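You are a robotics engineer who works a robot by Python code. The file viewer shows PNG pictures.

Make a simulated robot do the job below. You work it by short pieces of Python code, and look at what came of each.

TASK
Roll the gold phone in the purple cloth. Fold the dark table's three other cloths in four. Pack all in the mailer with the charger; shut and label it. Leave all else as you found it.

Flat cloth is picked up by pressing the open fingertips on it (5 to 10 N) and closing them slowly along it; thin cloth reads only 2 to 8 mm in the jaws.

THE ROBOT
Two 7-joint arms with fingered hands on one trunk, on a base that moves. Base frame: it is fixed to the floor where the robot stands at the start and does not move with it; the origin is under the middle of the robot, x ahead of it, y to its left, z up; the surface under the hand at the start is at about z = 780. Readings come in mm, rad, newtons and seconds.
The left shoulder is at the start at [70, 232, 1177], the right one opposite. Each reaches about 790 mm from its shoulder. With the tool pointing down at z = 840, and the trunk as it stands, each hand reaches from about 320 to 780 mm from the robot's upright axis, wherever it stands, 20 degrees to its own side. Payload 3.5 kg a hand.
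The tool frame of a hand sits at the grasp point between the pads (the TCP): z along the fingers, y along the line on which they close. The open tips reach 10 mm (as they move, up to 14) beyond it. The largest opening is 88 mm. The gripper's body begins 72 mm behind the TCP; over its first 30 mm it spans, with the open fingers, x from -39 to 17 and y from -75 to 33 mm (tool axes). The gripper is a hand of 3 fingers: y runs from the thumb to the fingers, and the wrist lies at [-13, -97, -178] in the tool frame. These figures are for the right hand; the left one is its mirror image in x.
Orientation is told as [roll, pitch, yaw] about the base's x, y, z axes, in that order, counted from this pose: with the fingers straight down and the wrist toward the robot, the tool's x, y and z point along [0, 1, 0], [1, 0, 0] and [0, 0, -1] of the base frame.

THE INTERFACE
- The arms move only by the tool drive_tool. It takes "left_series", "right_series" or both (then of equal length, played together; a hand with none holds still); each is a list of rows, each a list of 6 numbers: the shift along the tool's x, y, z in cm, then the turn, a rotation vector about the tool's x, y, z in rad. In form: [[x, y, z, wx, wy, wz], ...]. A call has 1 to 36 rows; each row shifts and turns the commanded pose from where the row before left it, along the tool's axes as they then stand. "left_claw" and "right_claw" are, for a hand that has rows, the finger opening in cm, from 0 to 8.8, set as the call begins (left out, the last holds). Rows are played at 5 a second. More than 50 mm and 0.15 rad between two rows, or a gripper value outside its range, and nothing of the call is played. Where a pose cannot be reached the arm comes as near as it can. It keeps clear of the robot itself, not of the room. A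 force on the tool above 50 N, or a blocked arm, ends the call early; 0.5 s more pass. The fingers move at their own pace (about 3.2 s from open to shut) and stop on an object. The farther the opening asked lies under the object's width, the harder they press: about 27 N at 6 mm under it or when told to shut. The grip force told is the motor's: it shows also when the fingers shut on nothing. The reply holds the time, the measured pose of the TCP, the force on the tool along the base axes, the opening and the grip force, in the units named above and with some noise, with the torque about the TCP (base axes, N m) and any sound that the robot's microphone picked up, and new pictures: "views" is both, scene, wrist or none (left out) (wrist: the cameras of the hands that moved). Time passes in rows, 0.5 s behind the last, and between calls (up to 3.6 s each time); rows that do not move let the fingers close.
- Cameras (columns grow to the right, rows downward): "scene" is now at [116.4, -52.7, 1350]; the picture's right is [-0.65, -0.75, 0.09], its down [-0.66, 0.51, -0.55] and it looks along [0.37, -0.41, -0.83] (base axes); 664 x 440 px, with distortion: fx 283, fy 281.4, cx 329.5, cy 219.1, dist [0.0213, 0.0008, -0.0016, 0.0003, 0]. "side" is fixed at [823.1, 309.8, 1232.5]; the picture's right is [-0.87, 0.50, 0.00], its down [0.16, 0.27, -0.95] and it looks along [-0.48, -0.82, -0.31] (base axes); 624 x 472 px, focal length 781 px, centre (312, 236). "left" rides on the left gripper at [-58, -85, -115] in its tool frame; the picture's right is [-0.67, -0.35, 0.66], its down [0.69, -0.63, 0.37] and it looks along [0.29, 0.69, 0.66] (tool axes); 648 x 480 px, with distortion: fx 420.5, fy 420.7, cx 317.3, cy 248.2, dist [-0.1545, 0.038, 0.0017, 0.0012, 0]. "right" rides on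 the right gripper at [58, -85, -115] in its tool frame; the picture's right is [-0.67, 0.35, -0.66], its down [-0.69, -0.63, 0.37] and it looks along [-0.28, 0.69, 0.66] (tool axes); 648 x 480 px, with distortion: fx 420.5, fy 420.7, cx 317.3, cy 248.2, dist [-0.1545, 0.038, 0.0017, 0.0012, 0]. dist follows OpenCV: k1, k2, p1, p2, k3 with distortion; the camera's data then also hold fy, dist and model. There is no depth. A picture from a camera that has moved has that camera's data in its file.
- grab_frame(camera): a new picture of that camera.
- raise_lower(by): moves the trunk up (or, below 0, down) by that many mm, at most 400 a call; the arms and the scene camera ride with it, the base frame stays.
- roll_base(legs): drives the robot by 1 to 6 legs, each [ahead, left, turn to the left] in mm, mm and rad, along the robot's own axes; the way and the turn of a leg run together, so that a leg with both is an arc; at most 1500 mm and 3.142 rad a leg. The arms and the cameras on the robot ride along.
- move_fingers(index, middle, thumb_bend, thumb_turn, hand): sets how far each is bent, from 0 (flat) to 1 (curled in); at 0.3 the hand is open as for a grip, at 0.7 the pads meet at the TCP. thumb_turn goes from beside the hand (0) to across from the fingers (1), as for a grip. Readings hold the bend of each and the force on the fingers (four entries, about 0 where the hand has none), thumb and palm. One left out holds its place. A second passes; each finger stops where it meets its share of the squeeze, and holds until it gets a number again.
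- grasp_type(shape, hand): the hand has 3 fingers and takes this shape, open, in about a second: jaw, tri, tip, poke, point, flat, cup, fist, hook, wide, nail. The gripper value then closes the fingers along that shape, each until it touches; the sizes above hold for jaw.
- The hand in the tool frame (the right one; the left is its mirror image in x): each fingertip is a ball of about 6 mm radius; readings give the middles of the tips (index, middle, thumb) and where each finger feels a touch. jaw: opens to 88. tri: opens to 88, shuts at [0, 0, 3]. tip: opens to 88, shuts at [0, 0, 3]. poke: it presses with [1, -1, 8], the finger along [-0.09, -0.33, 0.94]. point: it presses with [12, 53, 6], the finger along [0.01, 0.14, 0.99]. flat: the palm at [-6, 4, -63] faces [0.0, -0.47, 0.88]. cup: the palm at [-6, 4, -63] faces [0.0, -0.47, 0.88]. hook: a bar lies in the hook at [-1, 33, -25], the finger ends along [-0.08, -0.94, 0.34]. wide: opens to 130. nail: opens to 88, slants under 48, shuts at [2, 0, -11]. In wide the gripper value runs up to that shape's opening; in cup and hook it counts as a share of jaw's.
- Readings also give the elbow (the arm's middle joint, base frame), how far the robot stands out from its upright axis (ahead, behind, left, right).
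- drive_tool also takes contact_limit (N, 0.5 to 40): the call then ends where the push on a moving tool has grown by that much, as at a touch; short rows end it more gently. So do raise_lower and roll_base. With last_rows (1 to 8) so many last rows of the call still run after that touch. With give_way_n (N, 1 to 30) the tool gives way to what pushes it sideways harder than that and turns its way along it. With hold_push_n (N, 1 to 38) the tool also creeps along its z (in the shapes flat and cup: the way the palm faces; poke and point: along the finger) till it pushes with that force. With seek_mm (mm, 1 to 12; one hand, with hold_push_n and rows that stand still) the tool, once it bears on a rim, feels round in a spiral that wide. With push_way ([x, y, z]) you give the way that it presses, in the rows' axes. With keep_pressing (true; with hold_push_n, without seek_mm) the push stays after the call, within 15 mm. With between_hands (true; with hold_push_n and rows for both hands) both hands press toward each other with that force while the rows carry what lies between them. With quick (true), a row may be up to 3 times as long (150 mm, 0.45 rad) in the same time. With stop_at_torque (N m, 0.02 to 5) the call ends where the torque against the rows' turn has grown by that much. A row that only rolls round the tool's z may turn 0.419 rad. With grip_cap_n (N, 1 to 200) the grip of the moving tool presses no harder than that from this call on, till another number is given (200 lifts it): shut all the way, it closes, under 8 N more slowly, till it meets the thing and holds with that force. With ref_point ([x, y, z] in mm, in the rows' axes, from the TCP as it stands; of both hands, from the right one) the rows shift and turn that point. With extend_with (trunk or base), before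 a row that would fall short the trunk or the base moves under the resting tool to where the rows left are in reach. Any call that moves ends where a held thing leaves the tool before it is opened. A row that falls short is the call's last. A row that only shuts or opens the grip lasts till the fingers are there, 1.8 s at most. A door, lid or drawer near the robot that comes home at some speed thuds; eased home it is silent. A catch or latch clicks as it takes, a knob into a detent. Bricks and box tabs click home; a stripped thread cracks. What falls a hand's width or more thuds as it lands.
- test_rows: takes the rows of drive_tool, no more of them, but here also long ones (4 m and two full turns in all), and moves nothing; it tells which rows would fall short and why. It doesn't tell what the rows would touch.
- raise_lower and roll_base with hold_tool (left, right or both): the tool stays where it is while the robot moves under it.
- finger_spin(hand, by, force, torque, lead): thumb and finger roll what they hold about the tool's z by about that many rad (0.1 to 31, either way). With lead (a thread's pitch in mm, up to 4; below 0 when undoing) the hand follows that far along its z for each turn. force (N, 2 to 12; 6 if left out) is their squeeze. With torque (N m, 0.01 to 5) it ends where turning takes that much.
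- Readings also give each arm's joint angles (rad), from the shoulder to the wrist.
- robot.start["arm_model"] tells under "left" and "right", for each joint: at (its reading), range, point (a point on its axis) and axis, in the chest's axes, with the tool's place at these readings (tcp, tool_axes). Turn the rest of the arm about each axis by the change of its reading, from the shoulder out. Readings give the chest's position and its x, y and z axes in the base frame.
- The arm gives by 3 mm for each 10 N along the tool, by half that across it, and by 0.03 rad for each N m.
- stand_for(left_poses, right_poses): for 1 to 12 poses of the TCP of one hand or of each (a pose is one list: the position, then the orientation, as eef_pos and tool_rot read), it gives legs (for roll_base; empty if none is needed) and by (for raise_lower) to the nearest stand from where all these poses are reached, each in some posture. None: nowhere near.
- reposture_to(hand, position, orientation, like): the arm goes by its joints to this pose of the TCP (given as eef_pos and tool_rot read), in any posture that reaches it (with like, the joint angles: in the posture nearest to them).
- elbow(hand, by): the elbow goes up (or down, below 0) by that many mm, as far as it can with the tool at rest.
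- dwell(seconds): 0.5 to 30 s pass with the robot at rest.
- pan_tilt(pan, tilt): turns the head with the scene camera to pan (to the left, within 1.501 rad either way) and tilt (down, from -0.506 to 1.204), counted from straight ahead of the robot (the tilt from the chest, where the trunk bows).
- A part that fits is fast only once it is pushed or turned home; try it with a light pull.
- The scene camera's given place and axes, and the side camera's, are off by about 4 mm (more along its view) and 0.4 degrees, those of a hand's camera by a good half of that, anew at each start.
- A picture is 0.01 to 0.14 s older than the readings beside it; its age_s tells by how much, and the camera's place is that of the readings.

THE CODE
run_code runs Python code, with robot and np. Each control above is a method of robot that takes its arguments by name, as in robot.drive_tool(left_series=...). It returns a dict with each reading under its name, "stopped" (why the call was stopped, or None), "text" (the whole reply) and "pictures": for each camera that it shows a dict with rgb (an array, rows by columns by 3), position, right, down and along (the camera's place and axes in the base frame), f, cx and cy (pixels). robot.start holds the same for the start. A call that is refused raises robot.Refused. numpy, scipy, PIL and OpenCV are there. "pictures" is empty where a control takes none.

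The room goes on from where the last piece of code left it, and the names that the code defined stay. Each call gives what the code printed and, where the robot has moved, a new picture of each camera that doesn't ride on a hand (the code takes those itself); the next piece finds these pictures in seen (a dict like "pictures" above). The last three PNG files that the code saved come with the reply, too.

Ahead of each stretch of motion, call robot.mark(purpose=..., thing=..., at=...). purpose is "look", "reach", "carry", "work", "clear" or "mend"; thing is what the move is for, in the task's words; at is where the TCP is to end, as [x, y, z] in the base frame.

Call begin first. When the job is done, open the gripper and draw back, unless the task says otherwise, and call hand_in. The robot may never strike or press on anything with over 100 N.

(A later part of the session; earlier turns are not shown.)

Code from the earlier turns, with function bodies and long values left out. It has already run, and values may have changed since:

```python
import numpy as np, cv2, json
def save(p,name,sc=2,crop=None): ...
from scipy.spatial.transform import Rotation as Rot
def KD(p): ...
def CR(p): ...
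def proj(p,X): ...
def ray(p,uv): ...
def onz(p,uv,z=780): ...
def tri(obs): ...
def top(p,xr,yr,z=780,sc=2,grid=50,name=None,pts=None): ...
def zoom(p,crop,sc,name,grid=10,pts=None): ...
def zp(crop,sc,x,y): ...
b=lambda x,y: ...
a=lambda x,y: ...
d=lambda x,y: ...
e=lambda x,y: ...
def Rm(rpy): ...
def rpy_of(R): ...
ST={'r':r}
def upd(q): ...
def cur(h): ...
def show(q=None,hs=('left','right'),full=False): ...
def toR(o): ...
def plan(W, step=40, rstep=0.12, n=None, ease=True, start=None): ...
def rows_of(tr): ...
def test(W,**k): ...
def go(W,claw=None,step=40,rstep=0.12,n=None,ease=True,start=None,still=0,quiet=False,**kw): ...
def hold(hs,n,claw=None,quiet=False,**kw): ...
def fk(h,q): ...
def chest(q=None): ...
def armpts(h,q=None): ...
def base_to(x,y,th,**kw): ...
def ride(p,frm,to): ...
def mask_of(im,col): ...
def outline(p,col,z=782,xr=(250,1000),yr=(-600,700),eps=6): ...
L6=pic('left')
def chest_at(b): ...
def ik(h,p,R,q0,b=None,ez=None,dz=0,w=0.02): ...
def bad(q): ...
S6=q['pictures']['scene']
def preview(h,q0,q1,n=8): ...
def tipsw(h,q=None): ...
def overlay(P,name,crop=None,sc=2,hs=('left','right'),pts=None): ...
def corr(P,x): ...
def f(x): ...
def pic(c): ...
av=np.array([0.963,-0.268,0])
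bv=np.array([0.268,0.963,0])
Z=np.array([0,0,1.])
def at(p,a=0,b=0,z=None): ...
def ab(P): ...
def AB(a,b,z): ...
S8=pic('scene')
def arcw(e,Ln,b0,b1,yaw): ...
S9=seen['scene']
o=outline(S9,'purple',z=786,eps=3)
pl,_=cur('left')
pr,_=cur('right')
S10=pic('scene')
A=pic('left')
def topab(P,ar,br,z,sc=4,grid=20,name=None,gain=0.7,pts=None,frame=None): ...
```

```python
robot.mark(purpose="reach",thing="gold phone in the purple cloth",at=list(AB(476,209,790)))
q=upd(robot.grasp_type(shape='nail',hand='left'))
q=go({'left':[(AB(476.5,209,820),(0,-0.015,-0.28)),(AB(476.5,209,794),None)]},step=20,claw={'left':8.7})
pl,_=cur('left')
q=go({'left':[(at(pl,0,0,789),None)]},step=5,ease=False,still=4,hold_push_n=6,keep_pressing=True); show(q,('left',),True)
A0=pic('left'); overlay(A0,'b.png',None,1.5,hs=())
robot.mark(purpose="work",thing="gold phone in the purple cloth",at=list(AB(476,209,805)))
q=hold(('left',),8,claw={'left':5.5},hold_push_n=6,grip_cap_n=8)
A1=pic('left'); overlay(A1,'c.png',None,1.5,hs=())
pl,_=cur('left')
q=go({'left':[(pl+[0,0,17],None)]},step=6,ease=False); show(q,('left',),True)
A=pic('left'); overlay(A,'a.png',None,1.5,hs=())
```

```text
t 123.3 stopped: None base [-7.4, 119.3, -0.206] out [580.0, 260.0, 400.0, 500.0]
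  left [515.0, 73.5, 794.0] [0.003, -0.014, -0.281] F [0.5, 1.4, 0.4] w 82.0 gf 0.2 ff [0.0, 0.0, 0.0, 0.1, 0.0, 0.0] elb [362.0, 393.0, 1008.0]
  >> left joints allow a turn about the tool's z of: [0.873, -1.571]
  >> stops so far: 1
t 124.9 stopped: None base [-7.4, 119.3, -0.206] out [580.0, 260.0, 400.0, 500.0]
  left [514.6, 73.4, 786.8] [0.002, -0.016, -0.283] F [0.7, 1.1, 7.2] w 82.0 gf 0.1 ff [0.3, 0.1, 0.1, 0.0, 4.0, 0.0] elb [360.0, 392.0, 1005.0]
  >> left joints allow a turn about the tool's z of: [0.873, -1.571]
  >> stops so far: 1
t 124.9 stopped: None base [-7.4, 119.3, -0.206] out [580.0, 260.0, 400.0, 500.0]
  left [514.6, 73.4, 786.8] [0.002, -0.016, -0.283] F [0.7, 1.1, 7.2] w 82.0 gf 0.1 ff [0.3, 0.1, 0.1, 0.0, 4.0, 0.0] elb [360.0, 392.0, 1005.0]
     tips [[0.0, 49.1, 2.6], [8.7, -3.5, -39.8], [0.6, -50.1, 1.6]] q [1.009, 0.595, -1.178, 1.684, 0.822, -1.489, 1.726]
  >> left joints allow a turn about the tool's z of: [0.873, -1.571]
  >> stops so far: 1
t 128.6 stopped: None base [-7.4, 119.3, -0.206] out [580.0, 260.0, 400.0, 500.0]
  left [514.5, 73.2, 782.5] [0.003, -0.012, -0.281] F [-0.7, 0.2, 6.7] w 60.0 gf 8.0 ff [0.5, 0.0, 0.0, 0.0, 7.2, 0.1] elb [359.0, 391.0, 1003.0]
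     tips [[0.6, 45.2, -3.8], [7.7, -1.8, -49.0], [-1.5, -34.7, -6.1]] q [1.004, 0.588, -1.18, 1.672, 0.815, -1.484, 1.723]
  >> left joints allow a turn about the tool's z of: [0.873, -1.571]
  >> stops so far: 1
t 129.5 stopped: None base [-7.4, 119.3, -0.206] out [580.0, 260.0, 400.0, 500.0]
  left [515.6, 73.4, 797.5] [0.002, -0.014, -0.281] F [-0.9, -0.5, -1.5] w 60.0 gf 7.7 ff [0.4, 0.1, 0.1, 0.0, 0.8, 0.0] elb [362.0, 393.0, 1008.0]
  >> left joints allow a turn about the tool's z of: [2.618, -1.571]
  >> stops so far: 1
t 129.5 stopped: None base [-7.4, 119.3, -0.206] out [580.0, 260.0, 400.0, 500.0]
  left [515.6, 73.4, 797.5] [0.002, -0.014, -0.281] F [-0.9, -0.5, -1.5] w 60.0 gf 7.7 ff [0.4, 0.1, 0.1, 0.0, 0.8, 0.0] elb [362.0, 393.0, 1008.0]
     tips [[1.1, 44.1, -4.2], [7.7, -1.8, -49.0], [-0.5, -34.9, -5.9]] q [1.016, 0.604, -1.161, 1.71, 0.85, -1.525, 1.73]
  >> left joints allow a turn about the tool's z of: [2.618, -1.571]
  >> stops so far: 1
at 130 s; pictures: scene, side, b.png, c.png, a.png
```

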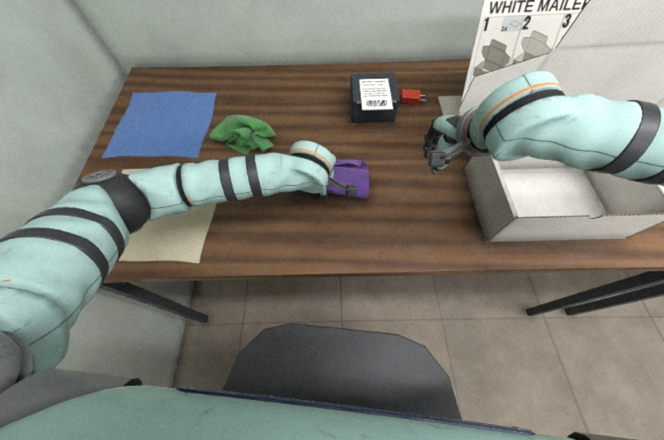

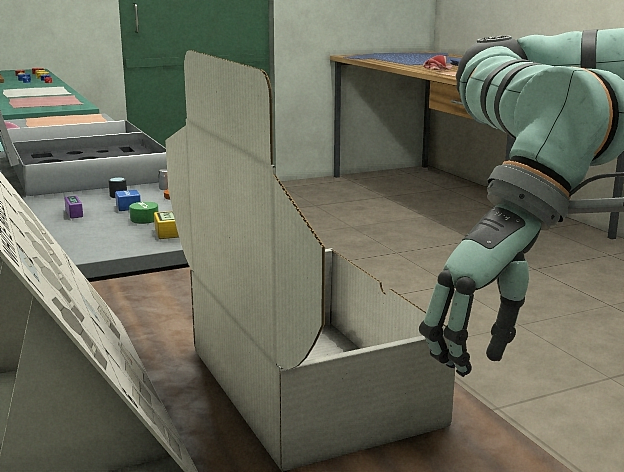

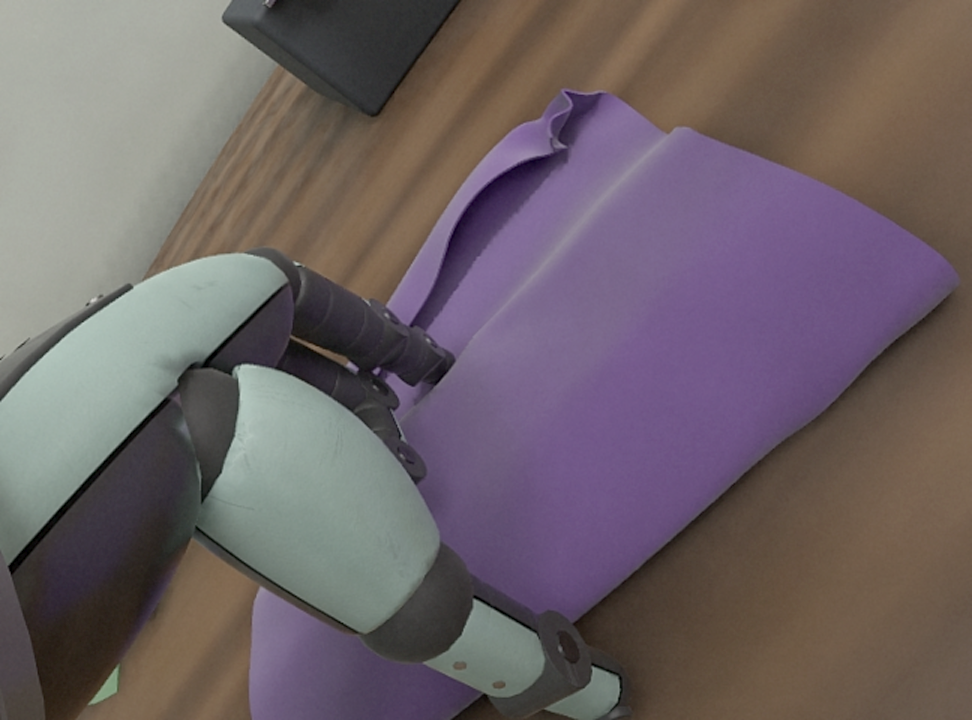

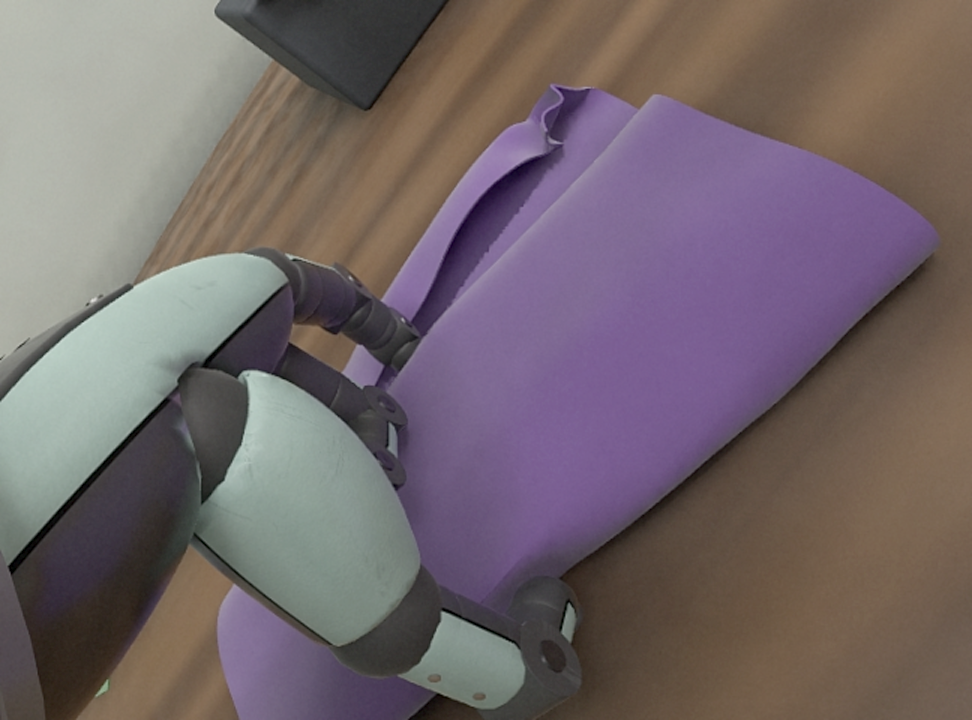

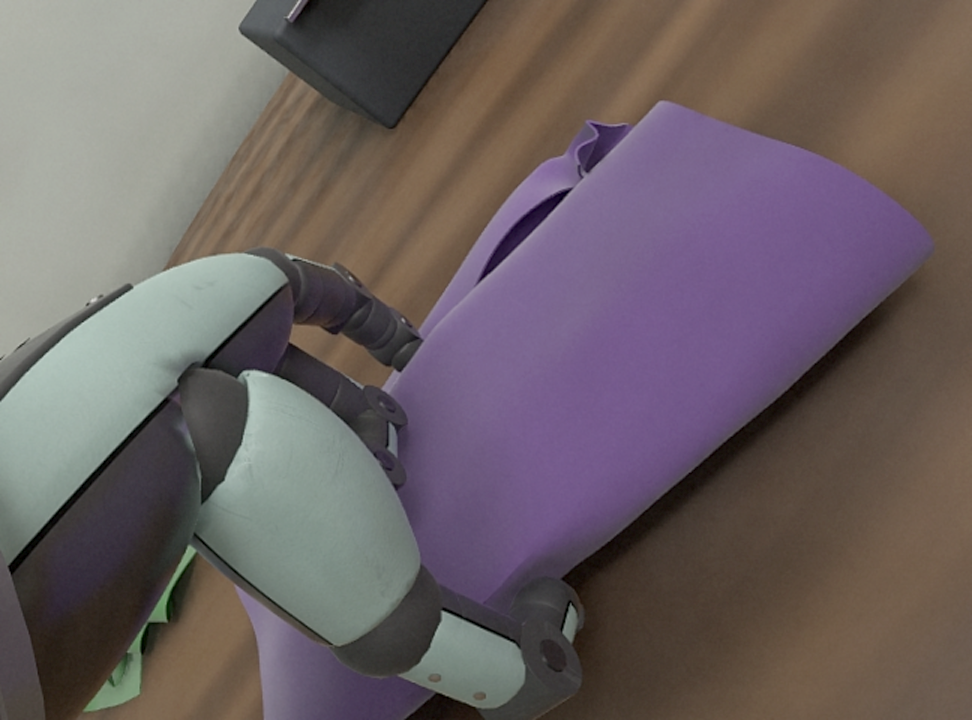

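```python
robot.mark(purpose="work",thing="gold phone in the purple cloth",at=list(AB(478,130,858)))
q=go({'left':[(AB(476,200,835),None),(AB(478,130,858),None)]},step=14); show(q,('left',),True)
A=pic('left'); overlay(A,'a.png',None,1.5,hs=()); B=pic('right'); overlay(B,'b.png',None,1.5,hs=())
```

```text
t 132.5 stopped: None base [-7.4, 119.3, -0.206] out [580.0, 260.0, 340.0, 500.0]
  left [494.2, -1.7, 857.2] [0.002, -0.014, -0.281] F [-0.8, -0.5, -1.2] w 60.0 gf 8.5 ff [0.4, 0.0, 0.0, 0.0, 0.6, 0.1] elb [377.0, 326.0, 1026.0]
  >> left joints allow a turn about the tool's z of: [2.443, -0.698]
  >> stops so far: 1
t 132.5 stopped: None base [-7.4, 119.3, -0.206] out [580.0, 260.0, 340.0, 500.0]
  left [494.2, -1.7, 857.2] [0.002, -0.014, -0.281] F [-0.8, -0.5, -1.2] w 60.0 gf 8.5 ff [0.4, 0.0, 0.0, 0.0, 0.6, 0.1] elb [377.0, 326.0, 1026.0]
     tips [[1.1, 44.1, -4.2], [7.7, -1.8, -49.0], [-0.5, -34.9, -5.9]] q [1.161, 0.421, -1.122, 1.67, 1.014, -1.778, 1.859]
  >> left joints allow a turn about the tool's z of: [2.443, -0.698]
  >> stops so far: 1
at 133 s; pictures: scene, side, a.png, b.png
```

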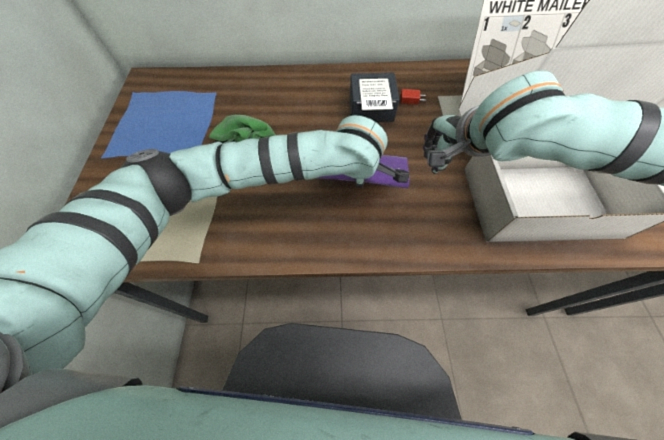

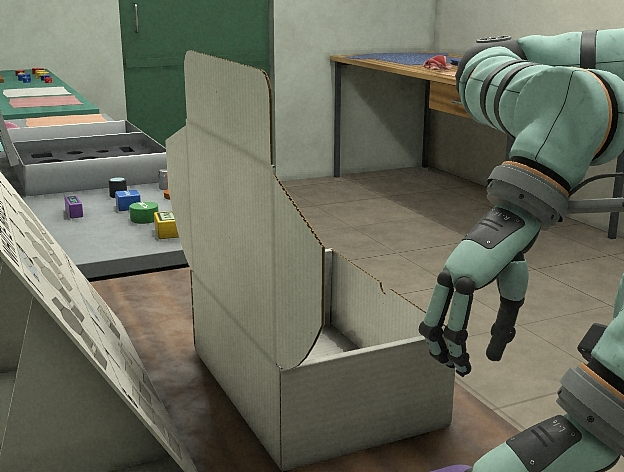

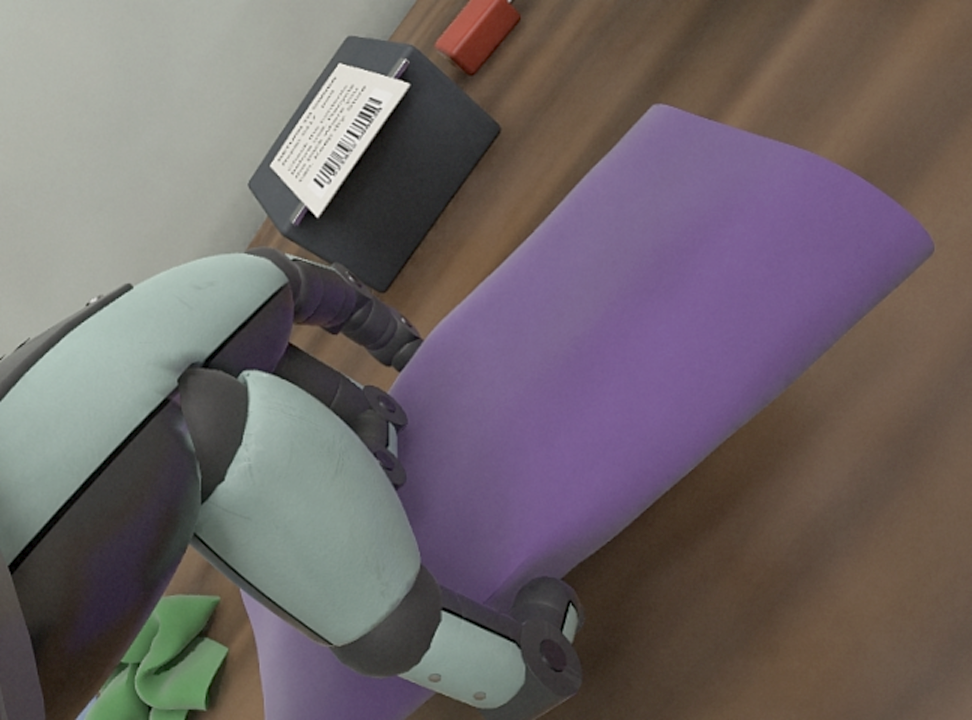

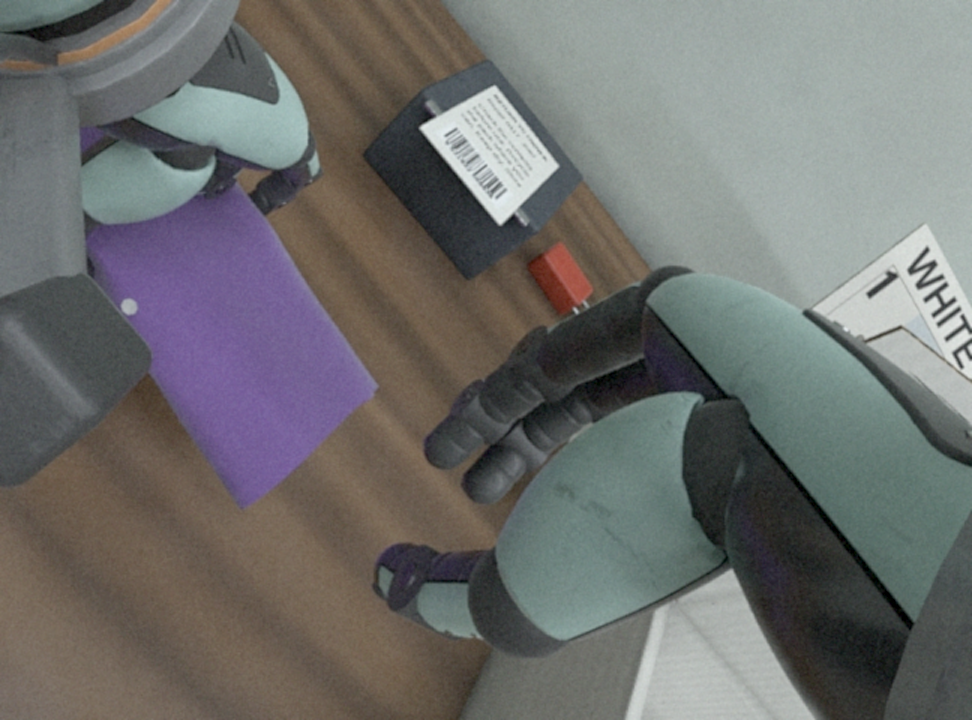

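```python
robot.mark(purpose="work",thing="gold phone in the purple cloth",at=list(AB(570,128,786)))
W={'left':[(AB(505,129,832),None),(AB(540,128,810),None),(AB(566,128,797),None),(AB(571,128,791),None)]}
q=test(W,step=12)
if 'every row' in q['text']:
    q=go(W,step=12)
    pl,_=cur('left')
    q=go({'left':[(at(pl,0,0,783),None)]},step=3,ease=False,contact_limit=5); show(q,('left',),True)
    A=pic('left'); overlay(A,'a.png',None,1.5,hs=()); B=pic('right'); overlay(B,'b.png',None,1.5,hs=())
```

```text
12 rows: every row is in reach
left fingertips at the last pose, as now bent (base frame): [[627.0, -41.0, 797.0], [584.0, -23.0, 841.0], [551.0, -21.0, 797.0]]
t 135.3 stopped: None base [-7.4, 119.3, -0.206] out [670.0, 260.0, 300.0, 500.0]
  left [585.3, -30.5, 792.1] [0.004, -0.014, -0.281] F [-0.7, -0.1, 0.8] w 60.0 gf 7.8 ff [0.4, 0.0, 0.0, 0.0, 0.7, 0.1] elb [367.0, 264.0, 1028.0]
  >> left joints allow a turn about the tool's z of: [1.222, -0.524]
  >> stops so far: 1
t 136.5 stopped: None base [-7.4, 119.3, -0.206] out [670.0, 260.0, 300.0, 500.0]
  left [585.2, -30.6, 783.5] [0.002, -0.016, -0.281] F [0.6, 0.2, 2.9] w 60.0 gf 8.3 ff [0.4, 0.1, 0.0, 0.1, 0.9, 0.0] elb [365.0, 262.0, 1024.0]
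  >> left joints allow a turn about the tool's z of: [1.222, -0.524]
  >> stops so far: 1
t 136.5 stopped: None base [-7.4, 119.3, -0.206] out [670.0, 260.0, 300.0, 500.0]
  left [585.2, -30.6, 783.5] [0.002, -0.016, -0.281] F [0.6, 0.2, 2.9] w 60.0 gf 8.3 ff [0.4, 0.1, 0.0, 0.1, 0.9, 0.0] elb [365.0, 262.0, 1024.0]
     tips [[0.9, 45.3, -3.8], [7.7, -1.8, -49.0], [-0.5, -34.9, -5.9]] q [1.218, 0.215, -1.166, 1.002, 0.831, -1.229, 1.473]
  >> left joints allow a turn about the tool's z of: [1.222, -0.524]
  >> stops so far: 1
at 136 s; pictures: scene, side, a.png, b.png
```

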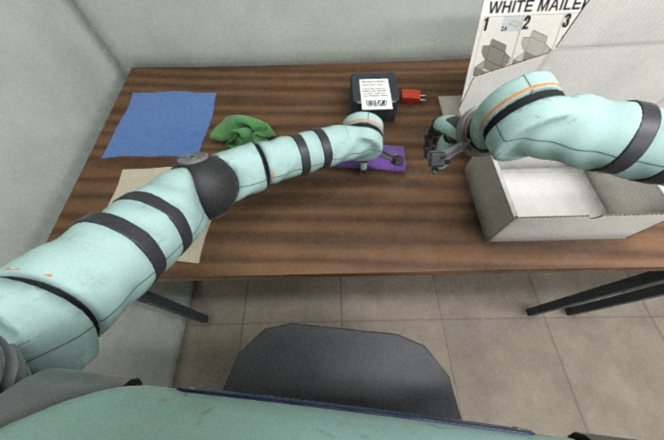

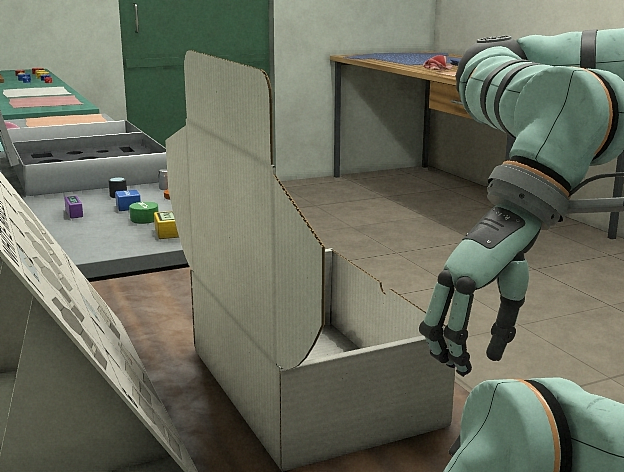

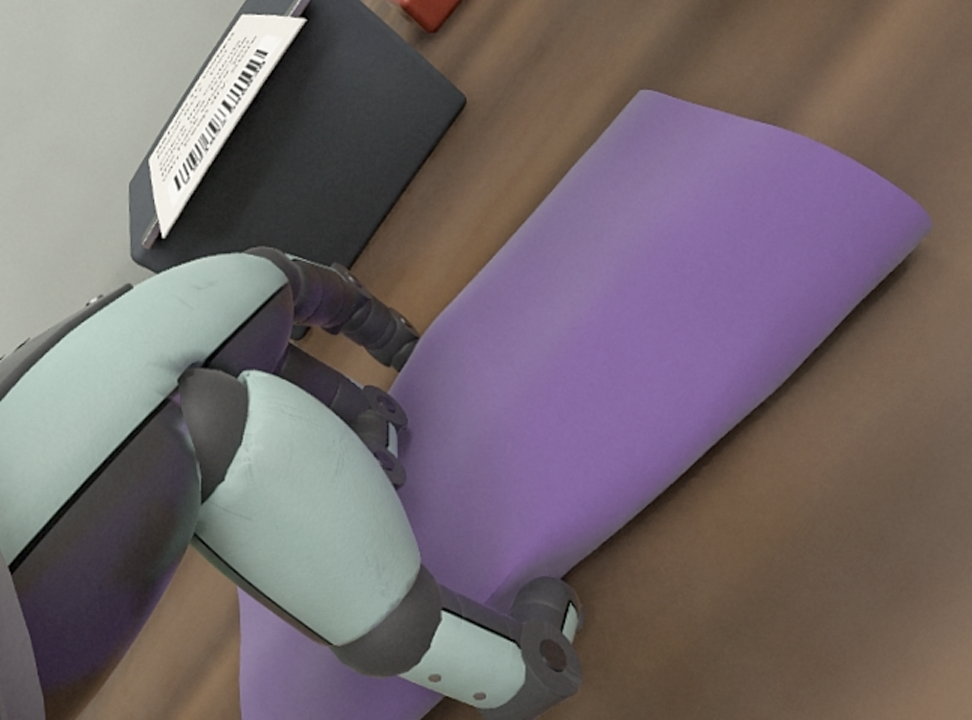

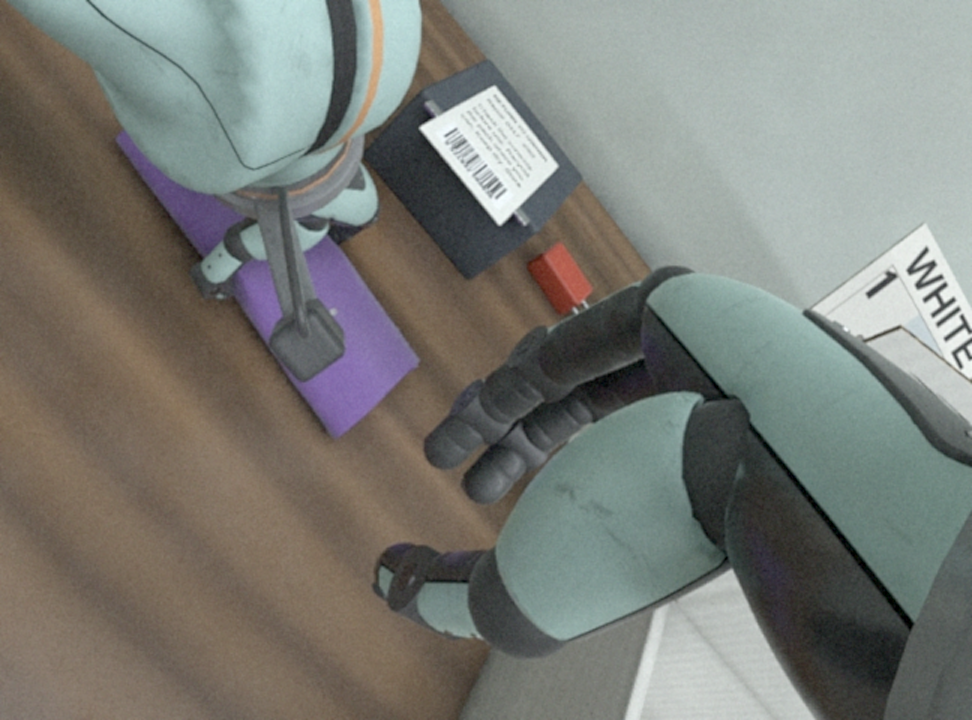

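```python
robot.mark(purpose="clear",thing="gold phone in the purple cloth",at=[560,20,860])
pl,_=cur('left'); ROLL=pl.copy()
q=go({'left':[(at(pl,4,0,792),None)]},n=5,ease=False,claw={'left':8.8},grip_cap_n=200)
pl,_=cur('left')
q=go({'left':[(pl+[0,0,40],None),((520,200,870),(0,0,-0.2))]},step=35)
robot.mark(purpose="reach",thing="beige cloth",at=[478,380,790])
q=upd(robot.grasp_type(shape='jaw',hand='left'))
S11=pic('scene'); top(S11,(280,950),(-300,700),sc=1.3,name='a.png')
print(outline(S6,'beige',xr=(300,700),yr=(250,700)).tolist())
W={'left':[((485,350,840),(0,0,-0.11)),((480,378,800),None)]}
q=test(W)
B=pic('right'); overlay(B,'b.png',None,1.5,hs=())
```

```text
t 137.8 stopped: None base [-7.4, 119.3, -0.206] out [670.0, 260.0, 300.0, 500.0]
  left [588.8, -31.4, 790.5] [0.002, -0.014, -0.281] F [-0.7, 0.7, 0.3] w 84.0 gf 0.1 ff [0.1, 0.0, 0.0, 0.0, 0.0, 0.1] elb [369.0, 261.0, 1031.0]
  >> left joints allow a turn about the tool's z of: [1.222, -0.524]
  >> stops so far: 1
t 140.6 stopped: None base [-7.4, 119.3, -0.206] out [560.0, 260.0, 520.0, 500.0]
  left [520.4, 200.7, 869.9] [0.0, -0.005, -0.202] F [0.1, 0.2, 1.1] w 84.0 gf 0.0 ff [0.0, 0.0, 0.0, 0.0, 0.0, 0.2] elb [339.0, 508.0, 1066.0]
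  >> left joints allow a turn about the tool's z of: [5.236, -0.873]
  >> stops so far: 1
beige area 60600.0 rect centre (488, 460) size [254. 258.] ang 6.8
[[621, 570], [377, 601], [350, 356], [482, 333], [594, 329], [617, 452]]
7 rows: every row is in reach
left fingertips at the last pose, as now bent (base frame): [[528.0, 368.0, 797.0], [524.0, 381.0, 795.0], [430.0, 383.0, 799.0]]
at 142 s; pictures: scene, side, a.png, b.png
```

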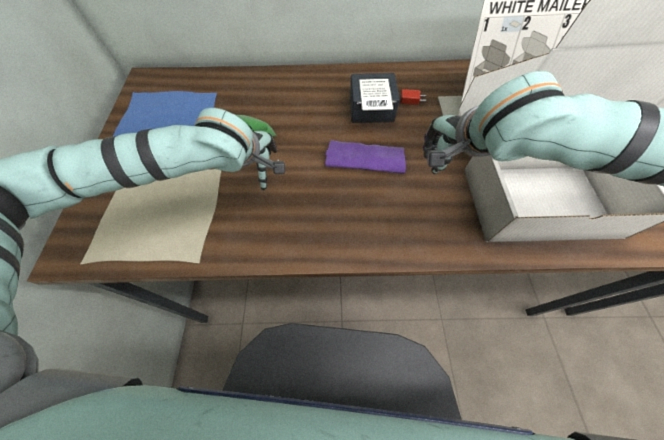

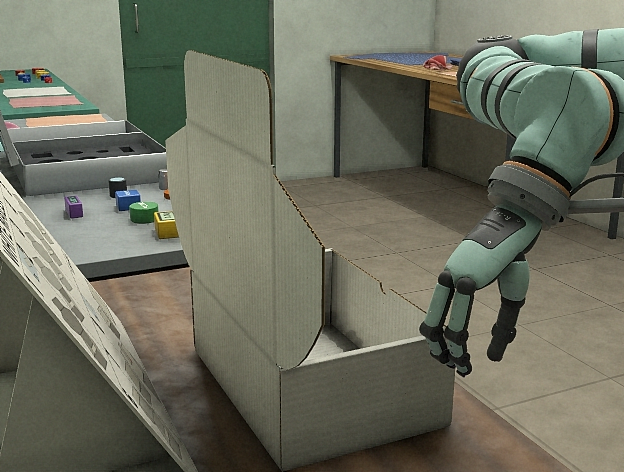

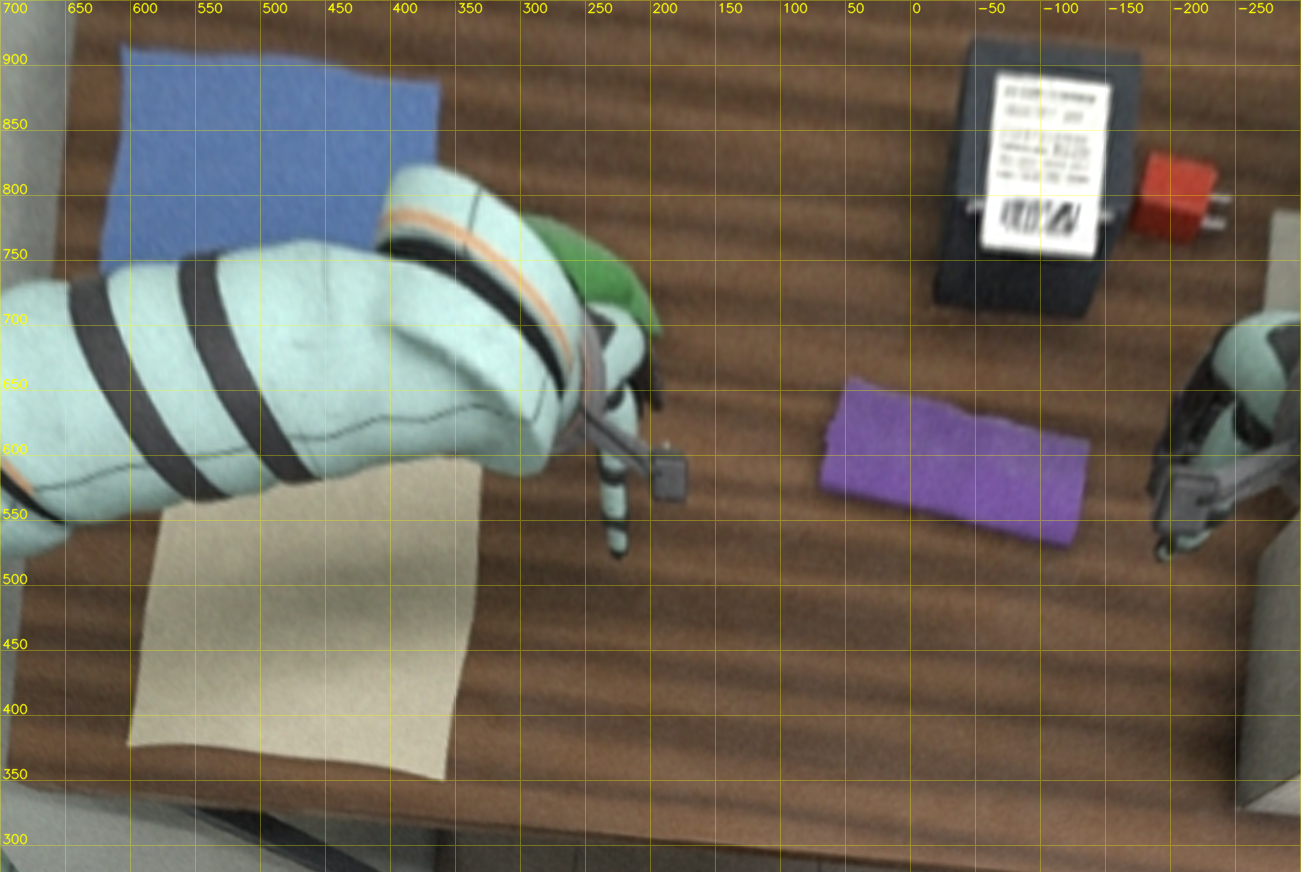

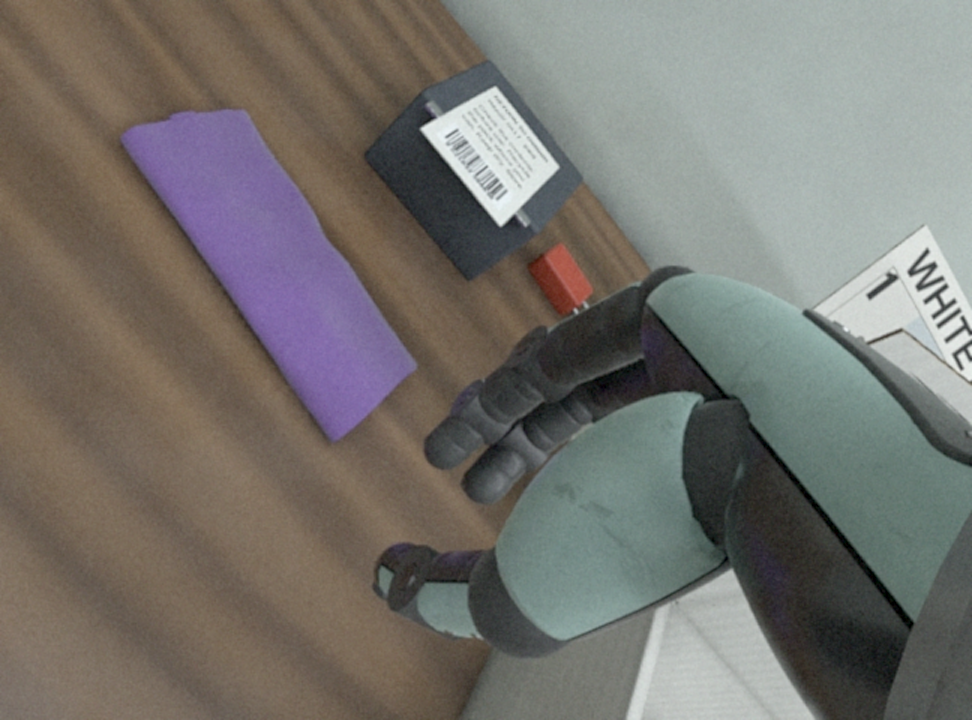

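```python
def level(h,yaw,nail=0.5):
    t=np.array(ST['r'][h+'_fingertips']); f=max(t[:2],key=lambda v:v[2]); th=t[2]
    pitch=-((f[2]-(th[2]+nail))/(f[1]-th[1]))
    return Rot.from_euler('z',yaw).as_matrix()@Rm((0,pitch,0))
def lowz(h,R):
    t=np.array(ST['r'][h+'_fingertips'])@toR(R).T; return t[:,2].min()
q=go({'left':[((485,350,840),(0,0,-0.11)),((482,378,802),None)]}); show(q,('left',),True)
Rl=level('left',-0.11); print(rpy_of(Rl))
q=go({'left':[((482,378,787.5-lowz('left',Rl)),Rl)]},step=6,ease=False,still=4,hold_push_n=8,keep_pressing=True); show(q,('left',),True)
robot.mark(purpose="work",thing="beige cloth",at=[468,135,789])
p,_=cur('left')
q=go({'left':[((468,135,p[2]),None)]},step=18,hold_push_n=8); show(q,('left',),True)
S12=pic('scene'); top(S12,(280,750),(-100,600),sc=1.6,name='a.png'); A=pic('left'); overlay(A,'b.png',None,1.2,hs=())
```

```text
t 143.6 stopped: None base [-7.4, 119.3, -0.206] out [530.0, 260.0, 600.0, 500.0]
  left [480.9, 379.3, 801.1] [-0.004, 0.0, -0.113] F [-0.8, -0.1, 2.5] w 87.6 gf 0.1 ff [0.0, 0.0, 0.0, 0.1, 0.0, 0.1] elb [236.0, 610.0, 1116.0]
  >> left joints allow a turn about the tool's z of: [0.524, -1.047]
  >> stops so far: 1
t 143.6 stopped: None base [-7.4, 119.3, -0.206] out [530.0, 260.0, 600.0, 500.0]
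  left [480.9, 379.3, 801.1] [-0.004, 0.0, -0.113] F [-0.8, -0.1, 2.5] w 87.6 gf 0.1 ff [0.0, 0.0, 0.0, 0.1, 0.0, 0.1] elb [236.0, 610.0, 1116.0]
     tips [[-5.2, 49.9, 1.5], [9.3, 50.3, 3.6], [-0.3, -50.9, 0.5]] q [0.525, 1.47, -0.962, 2.115, 0.716, -0.981, 1.621]
  >> left joints allow a turn about the tool's z of: [0.524, -1.047]
  >> stops so far: 1
[-6.93889390e-18 -2.56916996e-02 -1.10000000e-01]
t 145.0 stopped: None base [-7.4, 119.3, -0.206] out [530.0, 260.0, 590.0, 500.0]
  left [482.8, 377.1, 789.2] [0.004, -0.021, -0.107] F [0.6, 1.1, 6.3] w 87.6 gf 0.0 ff [0.0, 0.1, 0.0, 0.0, 0.1, 0.0] elb [237.0, 608.0, 1102.0]
  >> left joints allow a turn about the tool's z of: [0.524, -1.222]
  >> stops so far: 1
t 145.0 stopped: None base [-7.4, 119.3, -0.206] out [530.0, 260.0, 590.0, 500.0]
  left [482.8, 377.1, 789.2] [0.004, -0.021, -0.107] F [0.6, 1.1, 6.3] w 87.6 gf 0.0 ff [0.0, 0.1, 0.0, 0.0, 0.1, 0.0] elb [237.0, 608.0, 1102.0]
     tips [[-5.2, 49.9, 1.5], [9.3, 50.3, 3.6], [-0.3, -50.9, 0.5]] q [0.501, 1.426, -0.96, 2.091, 0.649, -0.993, 1.648]
  >> left joints allow a turn about the tool's z of: [0.524, -1.222]
  >> stops so far: 1
t 148.8 stopped: None base [-7.4, 119.3, -0.206] out [530.0, 260.0, 440.0, 500.0]
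  left [467.8, 135.9, 789.0] [0.005, -0.021, -0.107] F [-1.6, 2.6, 8.3] w 87.2 gf 0.1 ff [0.0, 0.0, 0.1, 0.1, 0.1, 0.0] elb [312.0, 441.0, 961.0]
  >> left joints allow a turn about the tool's z of: [1.222, -1.222]
  >> stops so far: 1
t 148.8 stopped: None base [-7.4, 119.3, -0.206] out [530.0, 260.0, 440.0, 500.0]
  left [467.8, 135.9, 789.0] [0.005, -0.021, -0.107] F [-1.6, 2.6, 8.3] w 87.2 gf 0.1 ff [0.0, 0.0, 0.1, 0.1, 0.1, 0.0] elb [312.0, 441.0, 961.0]
     tips [[-5.2, 49.9, 1.5], [9.3, 50.3, 3.6], [-0.2, -49.5, 1.0]] q [0.745, 0.66, -1.005, 1.967, 0.782, -1.819, 1.909]
  >> left joints allow a turn about the tool's z of: [1.222, -1.222]
  >> stops so far: 1
at 149 s; pictures: scene, side, a.png, b.png
```

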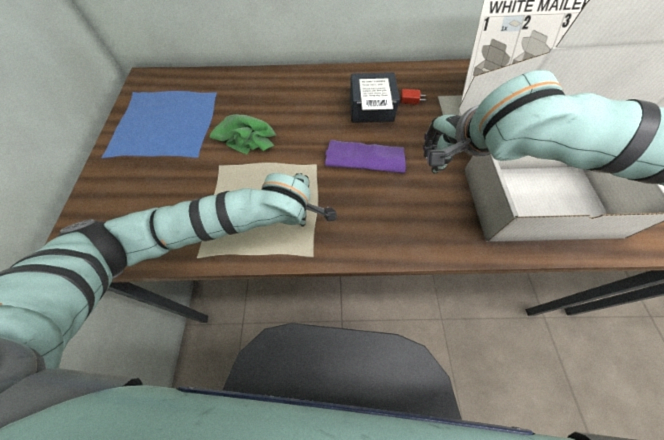

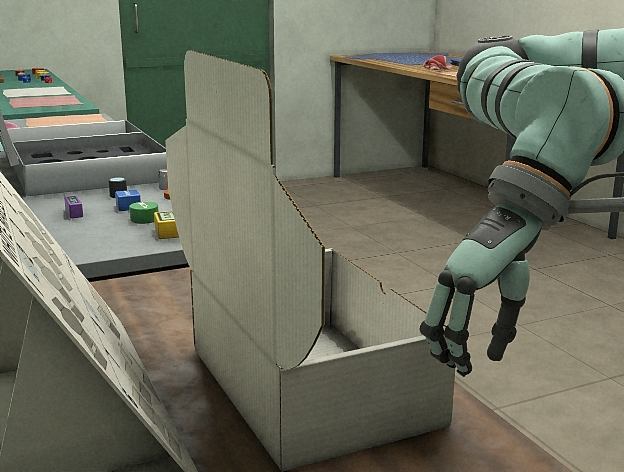

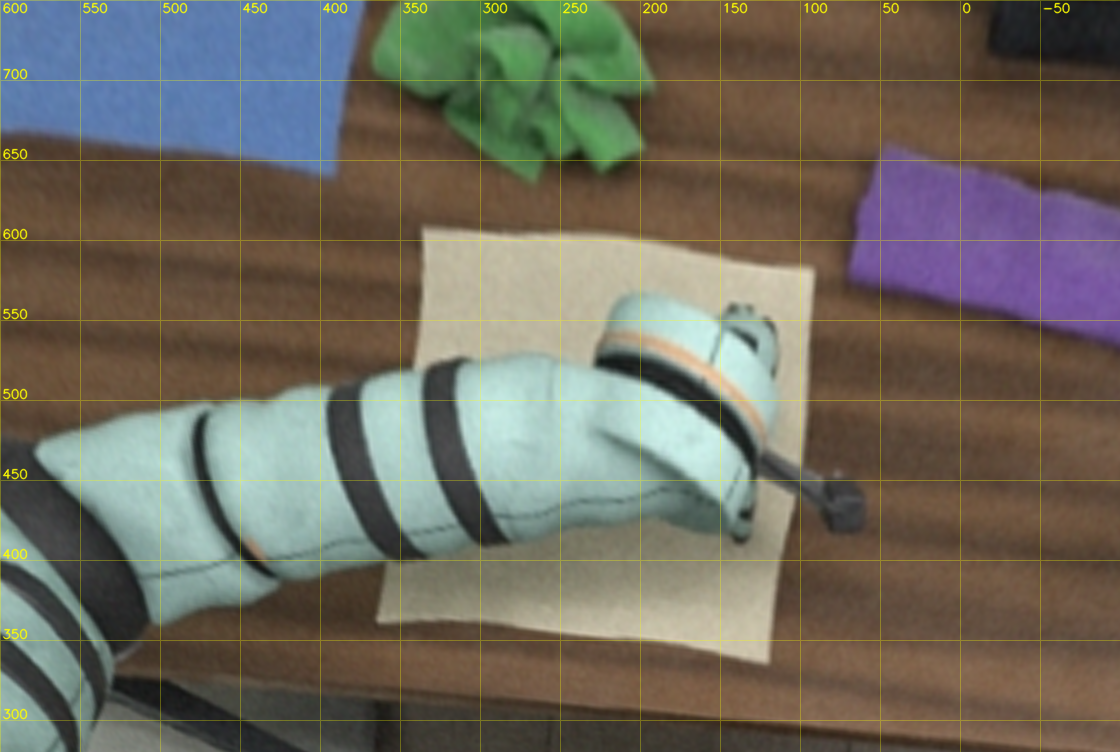

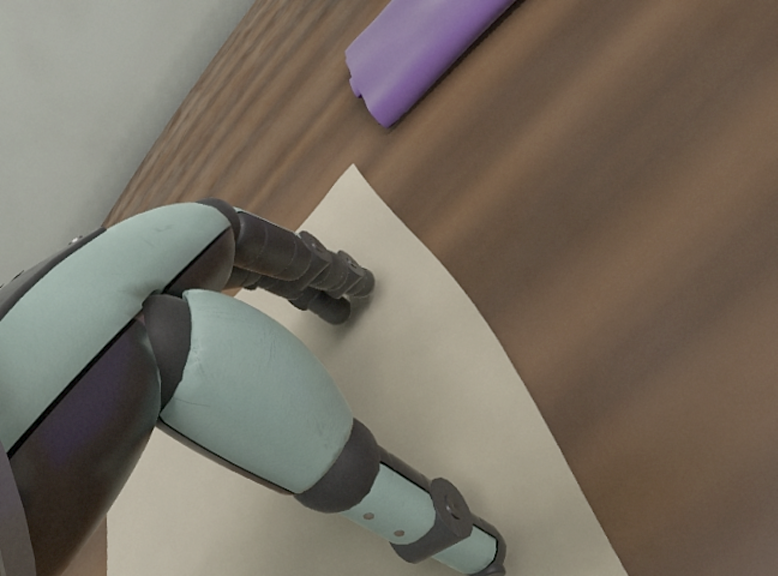

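```python
def corners(P,col,z=781.5,xr=(280,700),yr=(-250,450)):
    im=top(P,xr,yr,z=z,sc=2,grid=0); m=mask_of(im,col)
    cs,_=cv2.findContours(m,cv2.RETR_EXTERNAL,cv2.CHAIN_APPROX_NONE)
    c=np.vstack([k for k in cs if cv2.contourArea(k)>800]).reshape(-1,2)
    X=np.c_[xr[1]-c[:,1]/2,yr[1]-c[:,0]/2]; U=X@np.array([[0.995,0.1],[-0.1,0.995]])
    return {k:X[np.argmax(U@np.array(d))] for k,d in dict(NL=(-1,1),NR=(-1,-1),FR=(1,-1),FL=(1,1)).items()}
cB=corners(S12,'beige'); print(cB)
print('hand FR',onz(A,[(353/1.2,164/1.2)],781.5), 'roll NL',onz(A,[(389/1.2,127/1.2)],785))
# scene calibration from table points seen by the left camera
obs=[(S12,onz(A,[(353/1.2,164/1.2)],781.5)[0],proj(S12,[[*cB['FR'],781.5]])[0]),
     (S6,onz(L6,[(593/1.5,106/1.5)],781.5)[0],proj(S6,[[592.5,-47.5,781.5]])[0]),
     (S8,AB(284.6,325.1,781.5),proj(S8,[AB(284.5,318,781.5)])[0]),(S8,AB(279.1,121.5,781.5),proj(S8,[AB(280.5,120,781.5)])[0])]
for P,X,u in obs: print(X.round(1),onz(P,[u],781.5).round(1))
```

```text
{'NL': array([361.5, 364. ]), 'NR': array([334., 119.]), 'FR': array([582.5,  92. ]), 'FL': array([608. , 335.5])}
hand FR [[588.19826646  96.23444203 781.5       ]] roll NL [[577.03629887  72.73752345 785.        ]]
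[588.2  96.2 781.5] [[582.4  92.  781.5]]
[599.4 -47.8 781.5] [[592.5 -47.5 781.5]]
[361.2 236.8 781.5] [[359.2 230.  781.5]]
[301.3  42.2 781.5] [[302.3  40.4 781.5]]
at 149 s; pictures: none, as the robot has not moved
```

```python
def s2t(p): p=np.array(p,float); return np.array([p[0]+0.019*(p[0]-280),p[1]+3.5])
def P3(xy,z): return np.array([xy[0],xy[1],z],float)
def unit(v): v=np.array(v,float); return v/np.linalg.norm(v)
C4={k:s2t(v) for k,v in cB.items()}
nm=(C4['NL']+C4['NR'])/2; fm=(C4['FL']+C4['FR'])/2; ud=unit(fm-nm); th=np.arctan2(ud[1],ud[0]); print(nm,fm,th)
pn_=nm+ud*27; pf_=fm-ud*24
robot.mark(purpose="reach",thing="beige cloth",at=list(P3((pn_+pf_)/2,790)))
pl,_=cur('left')
W={'left':[(pl+[8,5,35],None),(P3(pf_,845),(0,0,th-1.45)),(P3(pf_,803),(0,0,th-np.pi/2))],
   'right':[((415,-50,935),(0,0,0.25)),(P3(pn_-[0,30],850),(0,0,th+1.45)),(P3(pn_,803),(0,0,th+np.pi/2))]}
q=test(W)
if 'every row' in q['text']:
    q=go(W,claw={'left':4.0,'right':4.0}); show(q,full=True)
    A=pic('left');B=pic('right'); overlay(A,'a.png',None,1.2); overlay(B,'b.png',None,1.2)
```

```text
[349.03725 245.     ] [601.23975 217.25   ] -0.10958979062772839
19 rows: every row is in reach
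left fingertips at the last pose, as now bent (base frame): [[566.0, 169.0, 798.0], [580.0, 168.0, 797.0], [582.0, 268.0, 799.0]]
right fingertips at the last pose, as now bent (base frame): [[373.0, 259.0, 797.0], [387.0, 257.0, 798.0], [374.0, 223.0, 799.0]]
t 153.5 stopped: None base [-7.4, 119.3, -0.206] out [610.0, 260.0, 480.0, 300.0]
  left [576.8, 218.6, 800.7] [0.0, -0.005, -1.677] F [-0.3, 1.7, 0.9] w 39.2 gf 0.1 ff [0.1, 0.0, 0.0, 0.1, 0.1, 0.0] elb [356.0, 460.0, 1040.0]
  right [376.1, 241.1, 801.0] [-0.004, 0.007, 1.461] F [-0.7, -0.7, 0.3] w 39.6 gf 0.1 ff [0.1, 0.1, 0.0, 0.1, 0.0, 0.0] elb [276.0, -123.0, 1019.0]
  >> left joints allow a turn about the tool's z of: [0.873, -2.793]
  >> right joints allow a turn about the tool's z of: [1.571, -0.873]
  >> stops so far: 1
t 153.5 stopped: None base [-7.4, 119.3, -0.206] out [610.0, 260.0, 480.0, 300.0]
  left [576.8, 218.6, 800.7] [0.0, -0.005, -1.677] F [-0.3, 1.7, 0.9] w 39.2 gf 0.1 ff [0.1, 0.0, 0.0, 0.1, 0.1, 0.0] elb [356.0, 460.0, 1040.0]
     tips [[-4.9, 25.7, 3.3], [9.3, 26.6, 3.7], [0.0, -26.8, 2.7]] q [0.979, 0.836, -0.901, 1.157, 2.183, -1.314, -0.866]
  right [376.1, 241.1, 801.0] [-0.004, 0.007, 1.461] F [-0.7, -0.7, 0.3] w 39.6 gf 0.1 ff [0.1, 0.1, 0.0, 0.1, 0.0, 0.0] elb [276.0, -123.0, 1019.0]
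     tips [[4.9, 25.9, 3.2], [-9.1, 26.3, 2.6], [-0.1, -26.0, 1.2]] q [1.239, 0.106, -1.333, 1.393, 1.459, -1.002, 0.065]
  >> left joints allow a turn about the tool's z of: [0.873, -2.793]
  >> right joints allow a turn about the tool's z of: [1.571, -0.873]
  >> stops so far: 1
at 154 s; pictures: scene, side, a.png, b.png
```

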